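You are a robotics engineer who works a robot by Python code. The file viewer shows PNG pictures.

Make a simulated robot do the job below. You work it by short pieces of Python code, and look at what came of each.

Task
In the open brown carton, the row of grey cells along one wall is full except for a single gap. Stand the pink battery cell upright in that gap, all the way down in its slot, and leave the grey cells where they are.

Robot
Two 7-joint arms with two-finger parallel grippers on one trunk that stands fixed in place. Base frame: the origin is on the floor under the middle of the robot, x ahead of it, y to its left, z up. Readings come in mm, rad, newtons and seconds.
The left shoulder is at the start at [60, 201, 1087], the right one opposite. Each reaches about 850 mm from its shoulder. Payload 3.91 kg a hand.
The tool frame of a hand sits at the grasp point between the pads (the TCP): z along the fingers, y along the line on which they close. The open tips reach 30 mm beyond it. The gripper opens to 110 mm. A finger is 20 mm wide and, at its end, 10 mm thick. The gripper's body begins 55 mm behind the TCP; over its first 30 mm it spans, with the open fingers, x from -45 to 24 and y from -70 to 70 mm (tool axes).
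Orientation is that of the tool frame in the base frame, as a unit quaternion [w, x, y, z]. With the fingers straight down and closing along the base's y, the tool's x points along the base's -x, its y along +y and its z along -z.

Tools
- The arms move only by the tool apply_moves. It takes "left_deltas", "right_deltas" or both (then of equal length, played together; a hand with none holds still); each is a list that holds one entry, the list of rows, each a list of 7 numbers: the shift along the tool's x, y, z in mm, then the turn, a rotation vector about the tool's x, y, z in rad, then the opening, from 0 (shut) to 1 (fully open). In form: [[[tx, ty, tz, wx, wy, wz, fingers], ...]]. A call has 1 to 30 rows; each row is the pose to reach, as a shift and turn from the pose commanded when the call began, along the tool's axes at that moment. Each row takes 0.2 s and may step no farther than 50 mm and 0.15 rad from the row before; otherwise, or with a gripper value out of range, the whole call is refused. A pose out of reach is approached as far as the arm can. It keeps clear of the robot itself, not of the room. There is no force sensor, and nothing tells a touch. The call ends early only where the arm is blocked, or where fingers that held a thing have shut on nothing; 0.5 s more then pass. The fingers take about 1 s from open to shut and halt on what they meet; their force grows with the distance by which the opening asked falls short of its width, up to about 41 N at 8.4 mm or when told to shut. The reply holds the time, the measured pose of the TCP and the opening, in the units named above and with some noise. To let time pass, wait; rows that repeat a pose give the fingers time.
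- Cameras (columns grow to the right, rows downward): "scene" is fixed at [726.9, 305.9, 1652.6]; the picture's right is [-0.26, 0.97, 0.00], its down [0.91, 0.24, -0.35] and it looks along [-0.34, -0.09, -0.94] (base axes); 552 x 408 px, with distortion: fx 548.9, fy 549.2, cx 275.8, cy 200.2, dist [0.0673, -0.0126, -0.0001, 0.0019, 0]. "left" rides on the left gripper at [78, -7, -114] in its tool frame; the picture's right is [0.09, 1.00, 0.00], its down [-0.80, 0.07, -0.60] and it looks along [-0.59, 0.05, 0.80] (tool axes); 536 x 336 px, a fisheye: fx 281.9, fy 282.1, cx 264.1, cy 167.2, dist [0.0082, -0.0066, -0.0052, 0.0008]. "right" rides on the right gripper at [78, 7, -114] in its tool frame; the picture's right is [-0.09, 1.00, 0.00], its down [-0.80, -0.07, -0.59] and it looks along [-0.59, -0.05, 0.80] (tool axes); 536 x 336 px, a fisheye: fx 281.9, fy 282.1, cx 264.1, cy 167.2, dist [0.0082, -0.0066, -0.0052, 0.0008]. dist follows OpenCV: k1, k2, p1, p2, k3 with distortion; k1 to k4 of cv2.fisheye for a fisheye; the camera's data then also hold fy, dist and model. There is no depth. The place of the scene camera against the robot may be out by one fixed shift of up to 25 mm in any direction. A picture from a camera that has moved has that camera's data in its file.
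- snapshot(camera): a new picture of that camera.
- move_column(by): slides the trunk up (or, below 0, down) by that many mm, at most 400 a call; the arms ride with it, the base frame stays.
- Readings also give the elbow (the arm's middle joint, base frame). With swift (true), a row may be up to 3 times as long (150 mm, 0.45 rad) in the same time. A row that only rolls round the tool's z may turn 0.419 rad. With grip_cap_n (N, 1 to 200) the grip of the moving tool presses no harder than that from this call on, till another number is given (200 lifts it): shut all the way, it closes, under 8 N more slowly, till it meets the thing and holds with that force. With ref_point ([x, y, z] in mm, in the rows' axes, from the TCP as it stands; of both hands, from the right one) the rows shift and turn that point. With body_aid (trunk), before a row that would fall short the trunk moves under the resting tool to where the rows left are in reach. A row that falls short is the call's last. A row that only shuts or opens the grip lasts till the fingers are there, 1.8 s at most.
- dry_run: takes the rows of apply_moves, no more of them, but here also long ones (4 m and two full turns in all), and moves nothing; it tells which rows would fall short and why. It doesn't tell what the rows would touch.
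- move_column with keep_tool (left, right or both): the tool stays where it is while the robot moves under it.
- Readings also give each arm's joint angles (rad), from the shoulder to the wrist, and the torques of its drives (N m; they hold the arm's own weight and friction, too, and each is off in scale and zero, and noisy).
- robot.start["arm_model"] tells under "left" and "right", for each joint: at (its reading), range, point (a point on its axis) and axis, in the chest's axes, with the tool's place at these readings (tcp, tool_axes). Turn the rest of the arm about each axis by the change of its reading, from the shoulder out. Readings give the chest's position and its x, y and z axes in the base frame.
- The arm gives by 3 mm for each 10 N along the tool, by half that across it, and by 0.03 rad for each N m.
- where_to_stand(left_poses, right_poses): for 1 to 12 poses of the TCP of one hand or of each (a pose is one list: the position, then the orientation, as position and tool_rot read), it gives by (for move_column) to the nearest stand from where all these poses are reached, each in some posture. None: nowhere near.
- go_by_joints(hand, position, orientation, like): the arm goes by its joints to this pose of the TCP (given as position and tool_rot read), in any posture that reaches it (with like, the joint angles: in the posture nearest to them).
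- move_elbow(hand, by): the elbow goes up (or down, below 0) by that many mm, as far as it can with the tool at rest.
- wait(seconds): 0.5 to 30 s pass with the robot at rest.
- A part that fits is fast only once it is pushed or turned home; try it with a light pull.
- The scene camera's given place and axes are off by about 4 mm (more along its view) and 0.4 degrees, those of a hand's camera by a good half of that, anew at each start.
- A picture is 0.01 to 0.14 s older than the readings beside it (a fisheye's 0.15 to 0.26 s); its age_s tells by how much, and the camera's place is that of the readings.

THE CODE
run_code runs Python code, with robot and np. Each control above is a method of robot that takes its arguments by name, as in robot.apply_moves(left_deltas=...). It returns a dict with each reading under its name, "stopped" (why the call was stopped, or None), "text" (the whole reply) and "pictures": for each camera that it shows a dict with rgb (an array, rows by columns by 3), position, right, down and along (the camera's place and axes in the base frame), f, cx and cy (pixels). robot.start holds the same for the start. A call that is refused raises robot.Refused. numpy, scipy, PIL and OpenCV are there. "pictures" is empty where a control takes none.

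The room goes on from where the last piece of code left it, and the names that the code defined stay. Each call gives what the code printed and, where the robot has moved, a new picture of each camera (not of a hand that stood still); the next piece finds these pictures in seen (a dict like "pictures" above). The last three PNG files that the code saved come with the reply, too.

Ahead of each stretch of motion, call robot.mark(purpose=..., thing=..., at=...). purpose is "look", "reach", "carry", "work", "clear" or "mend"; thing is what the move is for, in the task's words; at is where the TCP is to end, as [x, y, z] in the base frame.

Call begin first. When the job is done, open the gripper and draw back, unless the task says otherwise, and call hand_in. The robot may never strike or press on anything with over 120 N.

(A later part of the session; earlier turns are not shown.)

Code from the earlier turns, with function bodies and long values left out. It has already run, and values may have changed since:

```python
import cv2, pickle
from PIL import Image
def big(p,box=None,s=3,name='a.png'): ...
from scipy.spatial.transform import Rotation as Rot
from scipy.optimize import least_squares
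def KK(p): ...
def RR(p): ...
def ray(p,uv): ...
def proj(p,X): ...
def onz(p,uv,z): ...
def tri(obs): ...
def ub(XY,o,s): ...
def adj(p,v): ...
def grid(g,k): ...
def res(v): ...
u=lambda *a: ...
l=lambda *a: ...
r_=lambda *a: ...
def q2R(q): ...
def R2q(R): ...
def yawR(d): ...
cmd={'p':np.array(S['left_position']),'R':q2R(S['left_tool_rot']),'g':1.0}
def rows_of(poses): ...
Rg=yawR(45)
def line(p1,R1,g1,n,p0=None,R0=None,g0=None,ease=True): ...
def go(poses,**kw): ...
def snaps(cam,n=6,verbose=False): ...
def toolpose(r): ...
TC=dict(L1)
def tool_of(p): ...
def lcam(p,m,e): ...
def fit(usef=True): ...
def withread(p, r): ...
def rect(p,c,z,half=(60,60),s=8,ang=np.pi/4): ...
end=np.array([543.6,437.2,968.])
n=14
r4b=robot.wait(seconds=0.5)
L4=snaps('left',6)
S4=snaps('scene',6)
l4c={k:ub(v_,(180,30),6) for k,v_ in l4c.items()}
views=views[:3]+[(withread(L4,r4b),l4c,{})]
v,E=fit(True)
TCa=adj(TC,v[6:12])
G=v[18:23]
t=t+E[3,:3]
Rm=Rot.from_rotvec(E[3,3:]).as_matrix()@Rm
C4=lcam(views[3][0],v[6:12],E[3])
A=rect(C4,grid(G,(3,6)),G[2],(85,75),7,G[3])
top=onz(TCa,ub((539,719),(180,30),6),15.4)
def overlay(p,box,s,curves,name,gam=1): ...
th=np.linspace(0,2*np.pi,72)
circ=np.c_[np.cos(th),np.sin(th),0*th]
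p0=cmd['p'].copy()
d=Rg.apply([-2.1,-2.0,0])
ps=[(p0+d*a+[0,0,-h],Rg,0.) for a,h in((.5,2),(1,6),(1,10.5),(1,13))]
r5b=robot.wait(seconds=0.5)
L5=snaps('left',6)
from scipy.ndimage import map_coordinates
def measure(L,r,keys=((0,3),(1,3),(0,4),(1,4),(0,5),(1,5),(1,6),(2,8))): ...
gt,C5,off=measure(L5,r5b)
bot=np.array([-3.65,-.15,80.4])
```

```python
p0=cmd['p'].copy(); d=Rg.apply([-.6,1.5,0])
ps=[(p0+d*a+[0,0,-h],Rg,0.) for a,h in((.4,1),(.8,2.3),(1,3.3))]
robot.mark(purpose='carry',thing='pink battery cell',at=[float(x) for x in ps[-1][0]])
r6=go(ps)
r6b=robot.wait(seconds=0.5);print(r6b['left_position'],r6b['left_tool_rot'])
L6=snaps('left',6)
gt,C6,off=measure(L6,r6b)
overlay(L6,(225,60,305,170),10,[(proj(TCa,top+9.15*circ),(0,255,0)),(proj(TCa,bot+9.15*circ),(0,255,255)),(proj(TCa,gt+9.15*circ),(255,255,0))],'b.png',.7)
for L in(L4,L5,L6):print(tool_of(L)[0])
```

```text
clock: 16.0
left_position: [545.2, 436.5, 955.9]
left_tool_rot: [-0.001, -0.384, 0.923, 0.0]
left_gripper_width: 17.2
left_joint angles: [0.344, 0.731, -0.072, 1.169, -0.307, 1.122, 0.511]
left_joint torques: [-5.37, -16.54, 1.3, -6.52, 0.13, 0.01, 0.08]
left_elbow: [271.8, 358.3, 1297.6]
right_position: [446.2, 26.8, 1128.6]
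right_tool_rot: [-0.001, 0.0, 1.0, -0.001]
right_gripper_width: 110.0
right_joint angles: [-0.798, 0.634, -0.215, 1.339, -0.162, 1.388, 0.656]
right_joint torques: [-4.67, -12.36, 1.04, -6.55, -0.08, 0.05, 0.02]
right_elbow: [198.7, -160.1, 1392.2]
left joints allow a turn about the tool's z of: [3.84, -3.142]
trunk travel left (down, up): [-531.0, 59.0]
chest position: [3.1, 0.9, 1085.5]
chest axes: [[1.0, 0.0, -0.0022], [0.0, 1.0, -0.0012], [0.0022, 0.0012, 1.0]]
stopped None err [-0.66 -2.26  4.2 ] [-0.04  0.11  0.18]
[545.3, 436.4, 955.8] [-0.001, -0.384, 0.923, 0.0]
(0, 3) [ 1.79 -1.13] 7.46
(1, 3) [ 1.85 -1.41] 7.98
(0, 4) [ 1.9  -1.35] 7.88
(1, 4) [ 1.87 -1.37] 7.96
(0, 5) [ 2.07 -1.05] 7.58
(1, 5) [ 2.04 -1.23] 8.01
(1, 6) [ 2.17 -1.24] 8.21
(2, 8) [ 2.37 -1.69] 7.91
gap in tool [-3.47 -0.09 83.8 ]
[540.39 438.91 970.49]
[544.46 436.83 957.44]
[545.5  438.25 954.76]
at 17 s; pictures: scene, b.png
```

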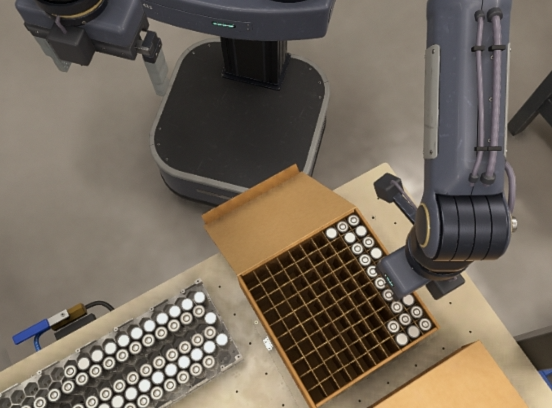

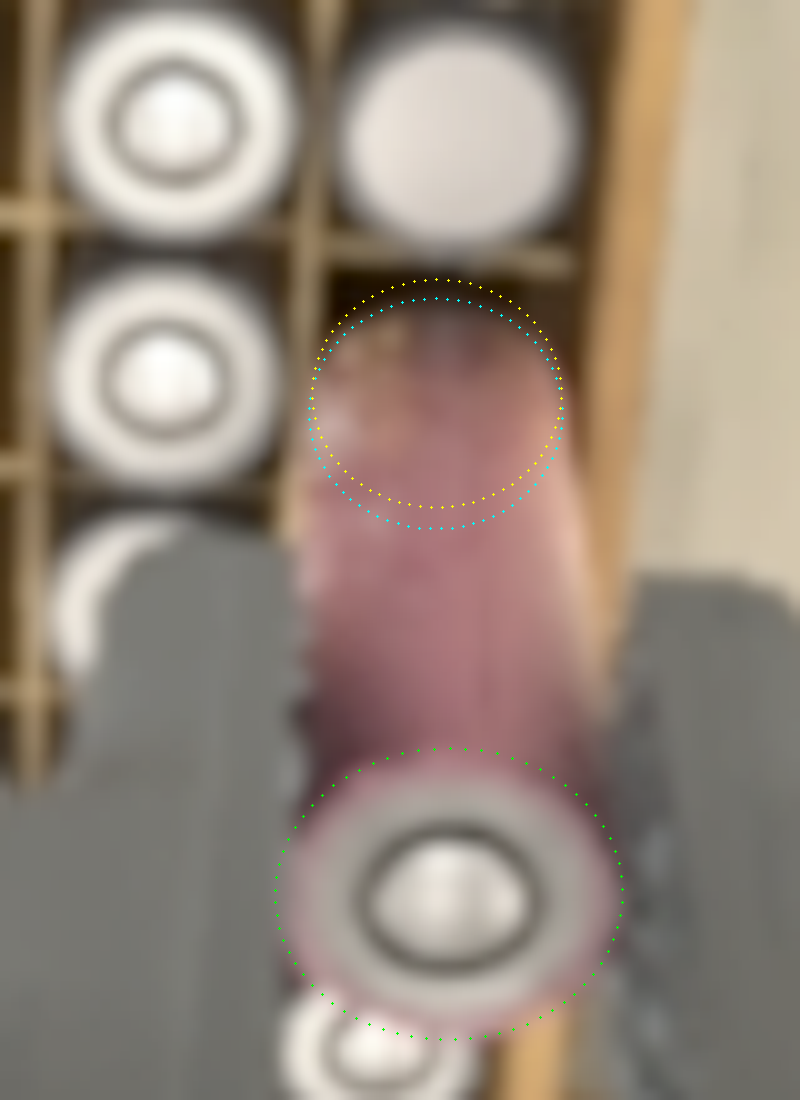

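```python
p0=cmd['p'].copy(); d=Rg.apply([.35,0,0])
ps=[(p0+d*a+[0,0,-h],Rg,0.) for a,h in((.5,1.5),(1,3.5),(1,5.5),(1,7.5),(1,9.5),(1,11.5),(1,13))]
robot.mark(purpose='carry',thing='pink battery cell',at=[float(x) for x in ps[-1][0]])
r7=go(ps)
r7b=robot.wait(seconds=0.5);print(r7b['left_position'],r7b['left_tool_rot'],r7b['left_joint torques'])
L7=snaps('left',6)
gt,C7,off=measure(L7,r7b)
overlay(L7,(225,60,305,170),10,[(proj(TCa,top+9.15*circ),(0,255,0)),(proj(TCa,bot+9.15*circ),(0,255,255)),(proj(TCa,gt+9.15*circ),(255,255,0))],'b.png',.7)
```

```text
clock: 18.3
left_position: [544.4, 436.9, 941.3]
left_tool_rot: [0.0, -0.385, 0.923, 0.001]
left_gripper_width: 17.2
left_joint angles: [0.351, 0.745, -0.075, 1.189, -0.309, 1.084, 0.515]
left_joint torques: [-5.34, -16.04, 1.88, -5.29, 0.3, 0.35, 0.04]
left_elbow: [274.5, 358.6, 1291.5]
right_position: [446.3, 26.7, 1128.5]
right_tool_rot: [-0.001, 0.0, 1.0, -0.001]
right_gripper_width: 110.0
right_joint angles: [-0.798, 0.634, -0.215, 1.339, -0.162, 1.388, 0.656]
right_joint torques: [-4.86, -12.74, 1.02, -6.57, -0.06, 0.06, 0.02]
right_elbow: [198.7, -160.1, 1392.2]
left joints allow a turn about the tool's z of: [3.84, -3.142]
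trunk travel left (down, up): [-531.0, 59.0]
chest position: [3.2, 0.9, 1085.5]
chest axes: [[1.0, -0.0001, -0.0023], [0.0001, 1.0, -0.0012], [0.0023, 0.0012, 1.0]]
stopped None err [-1.22 -1.61  2.6 ] [0.11 0.04 0.28]
[544.4, 436.9, 941.2] [0.0, -0.385, 0.923, 0.002] [-5.65, -16.34, 1.38, -5.42, 0.22, 0.35, 0.1]
(0, 3) [ 2.22 -1.18] 7.36
(1, 3) [ 2.2  -1.26] 7.89
(0, 4) [ 2.18 -1.26] 7.81
(1, 4) [ 2.18 -1.34] 7.82
(0, 5) [ 2.27 -1.32] 7.47
(1, 5) [ 2.29 -1.33] 7.97
(1, 6) [ 1.98 -1.69] 8.03
(2, 8) [ 2.17 -1.79] 7.88
gap in tool [-3.75 -0.49 69.11]
at 19 s; pictures: scene, left, b.png
```

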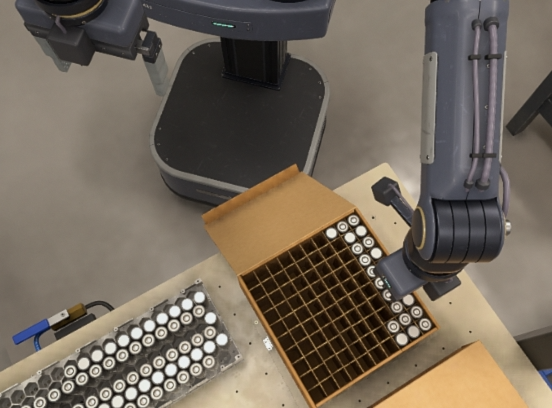

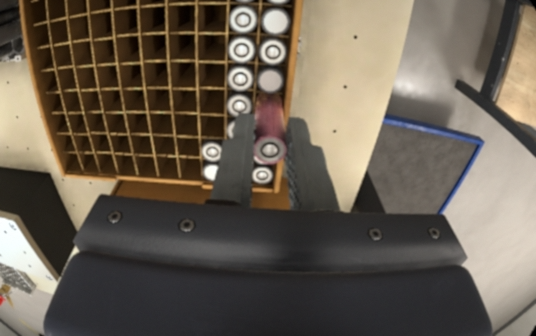

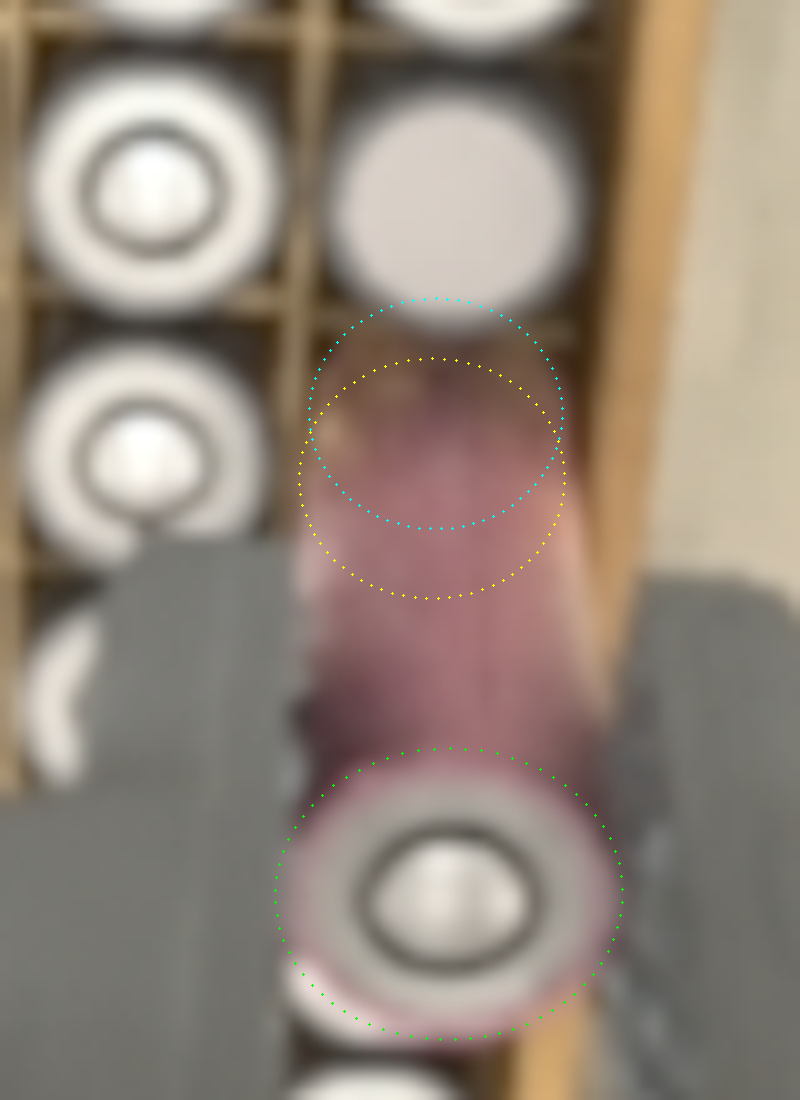

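```python
p0=cmd['p'].copy(); d=Rg.apply([-.35,-.2,0])
ps=[(p0+d*a+[0,0,-h],Rg,0.) for a,h in((.5,2),(1,5.5),(1,10),(1,15),(1,20),(1,24.5),(1,28),(1,30.5),(1,32))]
robot.mark(purpose='carry',thing='pink battery cell',at=[float(x) for x in ps[-1][0]])
r8=go(ps)
r8b=robot.wait(seconds=0.5);print(r8b['left_position'],r8b['left_tool_rot'],r8b['left_joint torques'])
L8=snaps('left',6)
gt,C8,off=measure(L8,r8b,((0,2),(1,2),(0,3),(1,3),(0,4),(1,4),(0,5)))
overlay(L8,(205,60,335,190),8,[(proj(TCa,top+9.15*circ),(0,255,0)),(proj(TCa,gt+9.15*circ),(255,255,0))],'b.png',.7)
```

```text
clock: 20.9
left_position: [545.3, 437.6, 909.1]
left_tool_rot: [0.0, -0.384, 0.923, 0.001]
left_gripper_width: 17.2
left_joint angles: [0.367, 0.801, -0.08, 1.194, -0.307, 1.023, 0.513]
left_joint torques: [-5.3, -17.12, 1.59, -5.97, 0.13, -0.08, 0.03]
left_elbow: [289.4, 365.6, 1277.8]
right_position: [446.3, 26.7, 1128.6]
right_tool_rot: [-0.001, 0.0, 1.0, -0.001]
right_gripper_width: 110.0
right_joint angles: [-0.798, 0.634, -0.215, 1.339, -0.162, 1.388, 0.656]
right_joint torques: [-4.81, -12.2, 1.09, -6.81, -0.08, 0.07, 0.03]
right_elbow: [198.7, -160.1, 1392.2]
left joints allow a turn about the tool's z of: [3.84, -3.142]
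trunk travel left (down, up): [-531.0, 59.0]
chest position: [3.1, 0.9, 1085.4]
chest axes: [[1.0, -0.0001, -0.0022], [0.0001, 1.0, -0.0012], [0.0022, 0.0012, 1.0]]
stopped None err [-0.7  -1.01  2.4 ] [0.11 0.04 0.18]
[545.2, 437.8, 909.2] [0.0, -0.384, 0.923, 0.001] [-5.82, -17.71, 1.26, -5.75, 0.11, -0.04, 0.06]
(0, 2) [1.82 1.75] 6.15
(1, 2) [1.44 1.56] 6.47
(0, 3) [1.47 0.25] 7.3
(1, 3) [1.44 0.15] 7.64
(0, 4) [1.48 0.12] 7.65
(1, 4) [1.44 0.14] 7.7
(0, 5) [1.58 0.2 ] 7.34
gap in tool [-3.31  0.38 37.05]
at 21 s; pictures: scene, left, b.png
```

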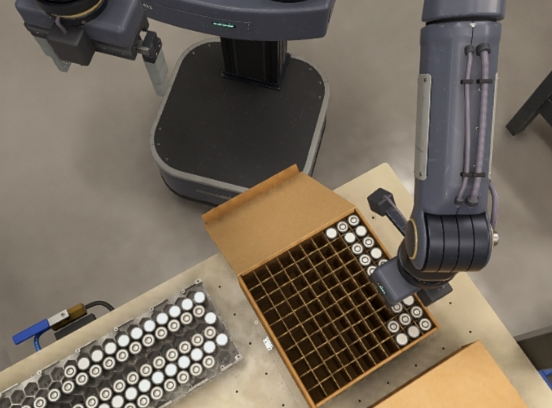

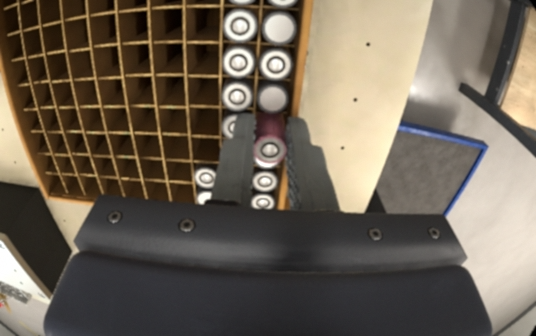

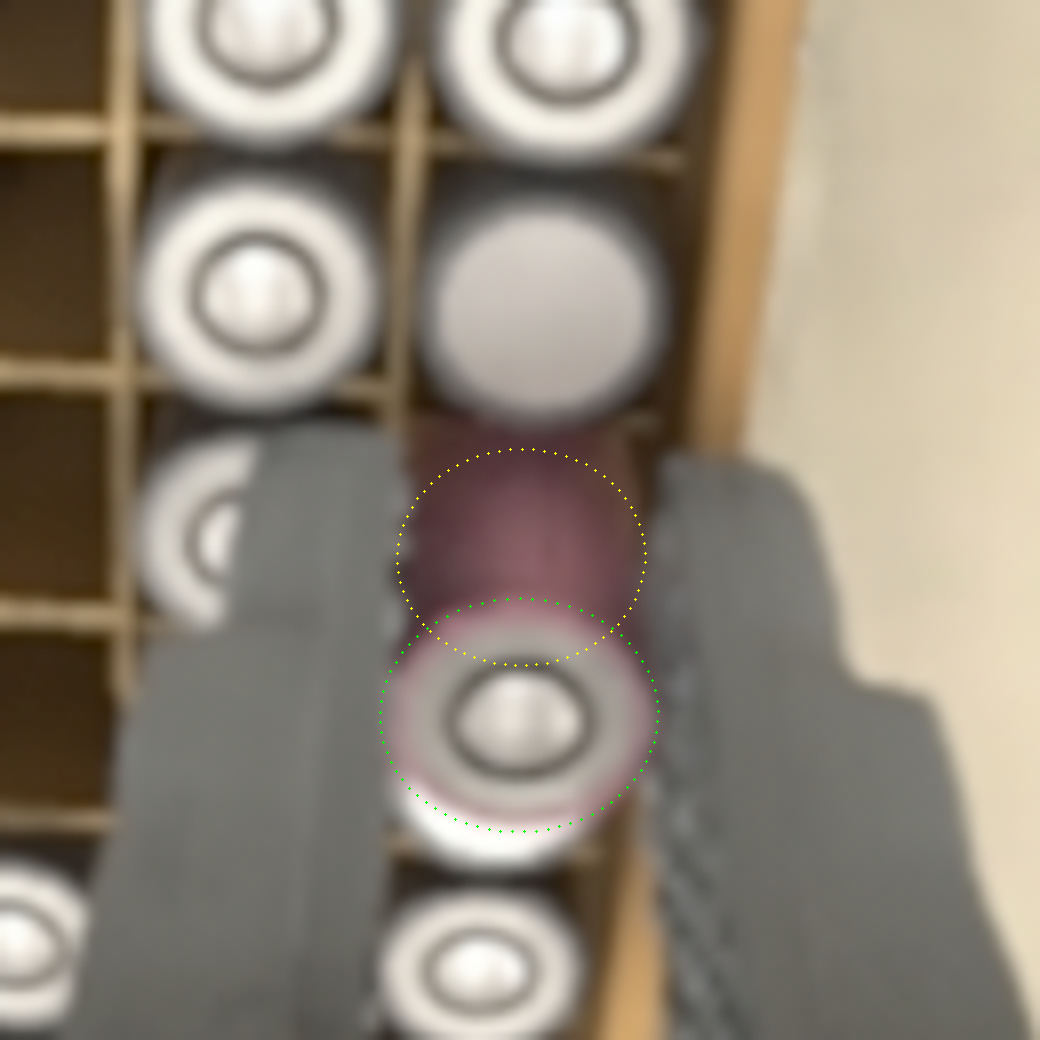

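```python
robot.mark(purpose='clear',thing='pink battery cell',at=[float(x) for x in cmd['p']])
r9=go([(cmd['p'],Rg,.27)])
r9b=robot.wait(seconds=0.5)
L9=snaps('left',6)
gt,C9,off=measure(L9,r9b,((0,3),(1,3),(0,4),(1,4),(0,5),(1,5),(0,7),(0,8)))
overlay(L9,(205,60,335,190),8,[(proj(TCa,gt+9.15*circ),(255,255,0))],'b.png',.8)
```

```text
clock: 22.4
left_position: [545.5, 437.6, 909.1]
left_tool_rot: [0.0, -0.384, 0.923, 0.001]
left_gripper_width: 29.8
left_joint angles: [0.367, 0.803, -0.08, 1.192, -0.307, 1.025, 0.513]
left_joint torques: [-5.55, -17.28, 1.1, -5.92, 0.1, -0.02, 0.12]
left_elbow: [285.4, 364.7, 1278.2]
right_position: [446.2, 26.8, 1128.6]
right_tool_rot: [-0.001, 0.0, 1.0, -0.001]
right_gripper_width: 110.0
right_joint angles: [-0.798, 0.634, -0.215, 1.339, -0.162, 1.388, 0.656]
right_joint torques: [-4.62, -12.14, 0.96, -6.68, -0.09, 0.06, 0.04]
right_elbow: [198.7, -160.1, 1392.2]
left joints allow a turn about the tool's z of: [3.84, -3.142]
trunk travel left (down, up): [-531.0, 59.0]
chest position: [3.1, 0.8, 1085.5]
chest axes: [[1.0, 0.0, -0.0022], [0.0, 1.0, -0.0011], [0.0022, 0.0011, 1.0]]
stopped None err [-0.5  -1.01  2.4 ] [0.11 0.04 0.18]
(0, 3) [ 1.5  -0.06] 7.29
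(1, 3) [ 1.44 -0.12] 7.64
(0, 4) [ 1.44 -0.21] 7.67
(1, 4) [ 1.42 -0.18] 7.65
(0, 5) [ 1.56 -0.14] 7.33
(1, 5) [ 1.4  -0.22] 7.74
(0, 7) [ 1.65 -0.19] 7.48
(0, 8) [ 1.65 -0.52] 8.11
gap in tool [-3.18  0.45 36.74]
at 23 s; pictures: scene, left, b.png
```

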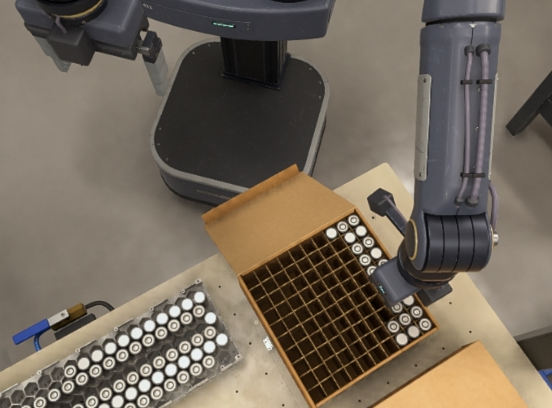

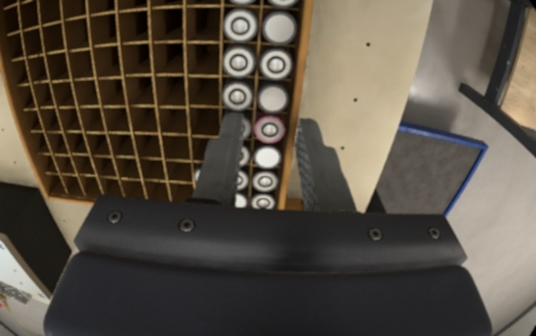

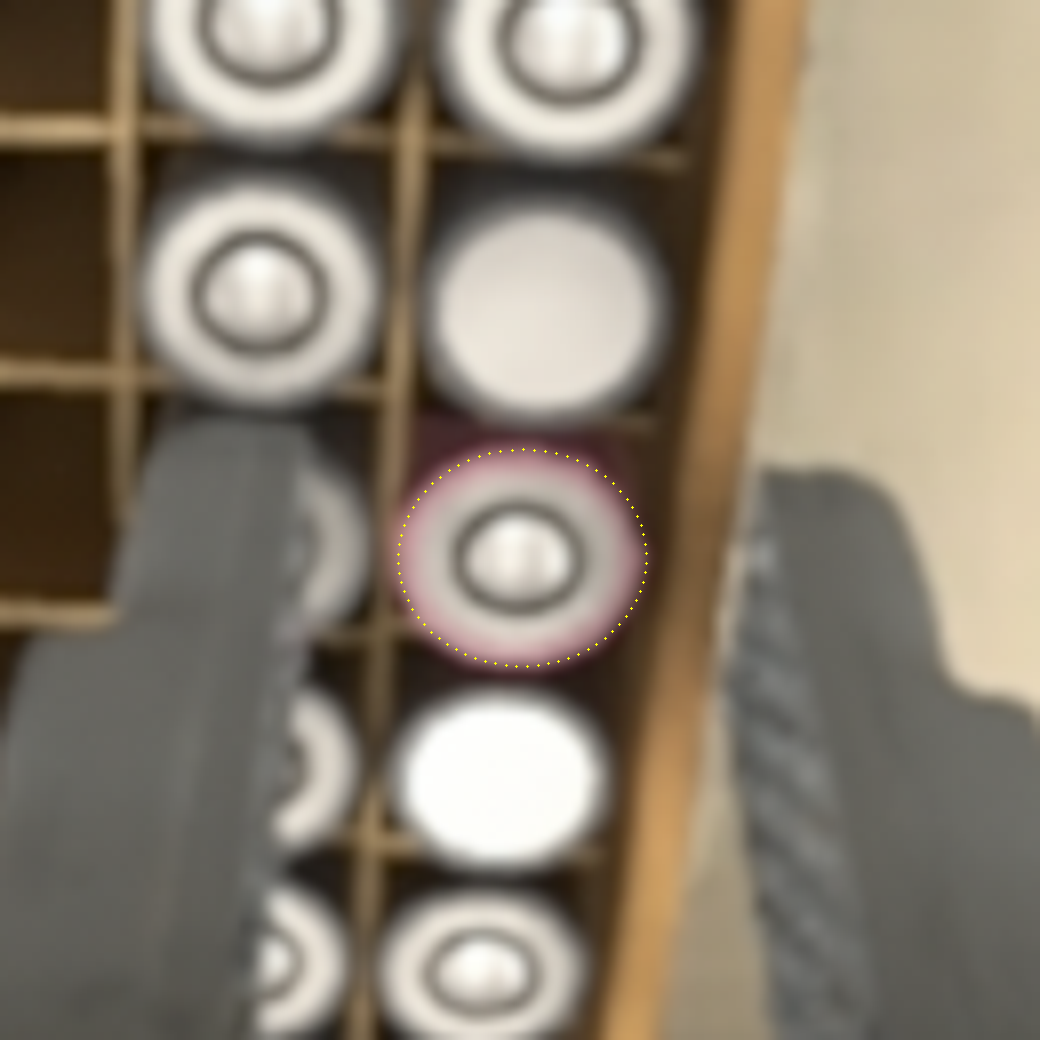

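```python
p0=cmd['p'].copy()
ps=[(p0+[-b,-b*.3,h],Rg,g) for b,h,g in((0,5,.27),(0,18,.3),(3,40,.42),(14,66,.58),(32,92,.74),(52,113,.88),(68,126,1),(75,130,1))]
robot.mark(purpose='clear',thing='pink battery cell',at=[float(x) for x in ps[-1][0]])
r10=go(ps)
S10=snaps('scene',4)
big(S10,(230,180,460,408),4,'a.png');big(S10,(80,260,260,408),4,'b.png')
```

```text
clock: 24.9
left_position: [467.6, 414.3, 1040.5]
left_tool_rot: [0.003, -0.384, 0.923, -0.001]
left_gripper_width: 109.8
left_joint angles: [0.302, 0.398, -0.058, 1.461, -0.33, 1.169, 0.548]
left_joint torques: [-4.17, -12.23, 1.58, -6.54, 0.18, 0.09, 0.09]
left_elbow: [185.2, 345.1, 1365.6]
right_position: [446.3, 26.8, 1128.6]
right_tool_rot: [-0.001, 0.0, 1.0, -0.001]
right_gripper_width: 110.0
right_joint angles: [-0.798, 0.635, -0.215, 1.333, -0.161, 1.391, 0.656]
right_joint torques: [-4.64, -12.31, 1.06, -6.53, -0.09, -0.03, 0.04]
right_elbow: [200.6, -159.9, 1390.1]
left joints allow a turn about the tool's z of: [3.84, -3.316]
trunk travel left (down, up): [-531.0, 59.0]
chest position: [1.6, 1.0, 1086.3]
chest axes: [[1.0, 0.0, -0.0018], [0.0, 1.0, -0.0011], [0.0018, 0.0011, 1.0]]
stopped None err [-3.4  -1.81  3.8 ] [ 0.03 -0.36  0.18]
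at 25 s; pictures: scene, left, a.png, b.png
```

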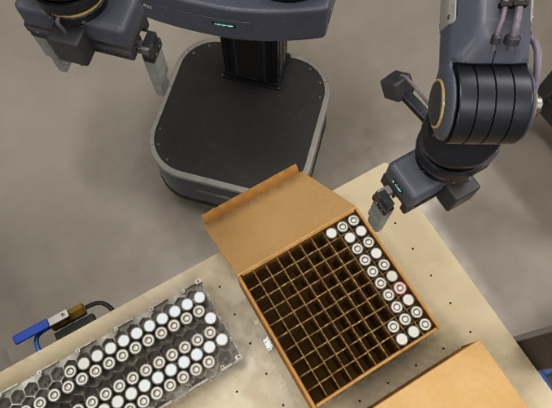

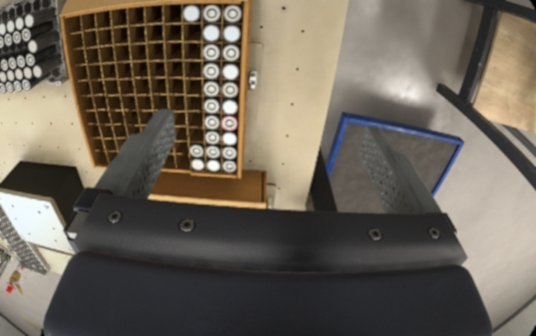

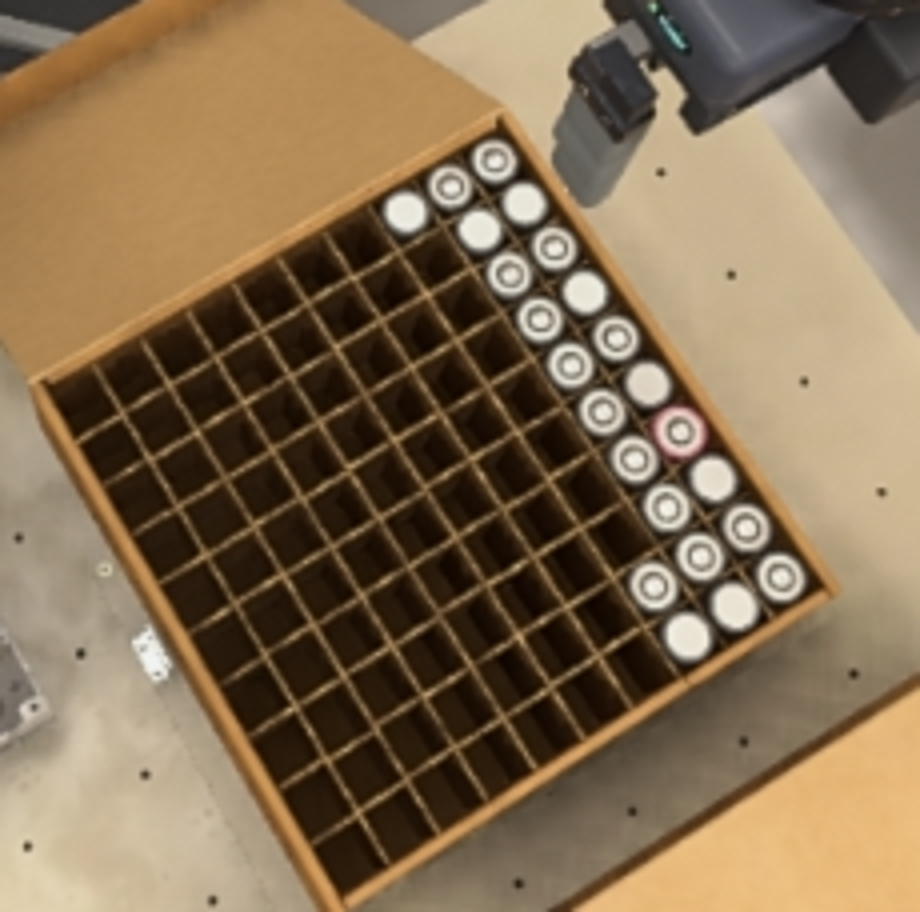

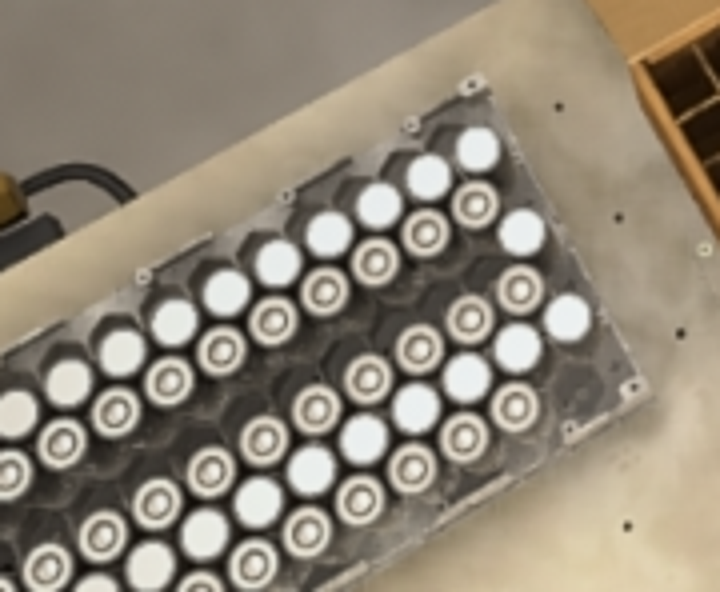

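Request:
hand_in()

```text
Handed in.
```

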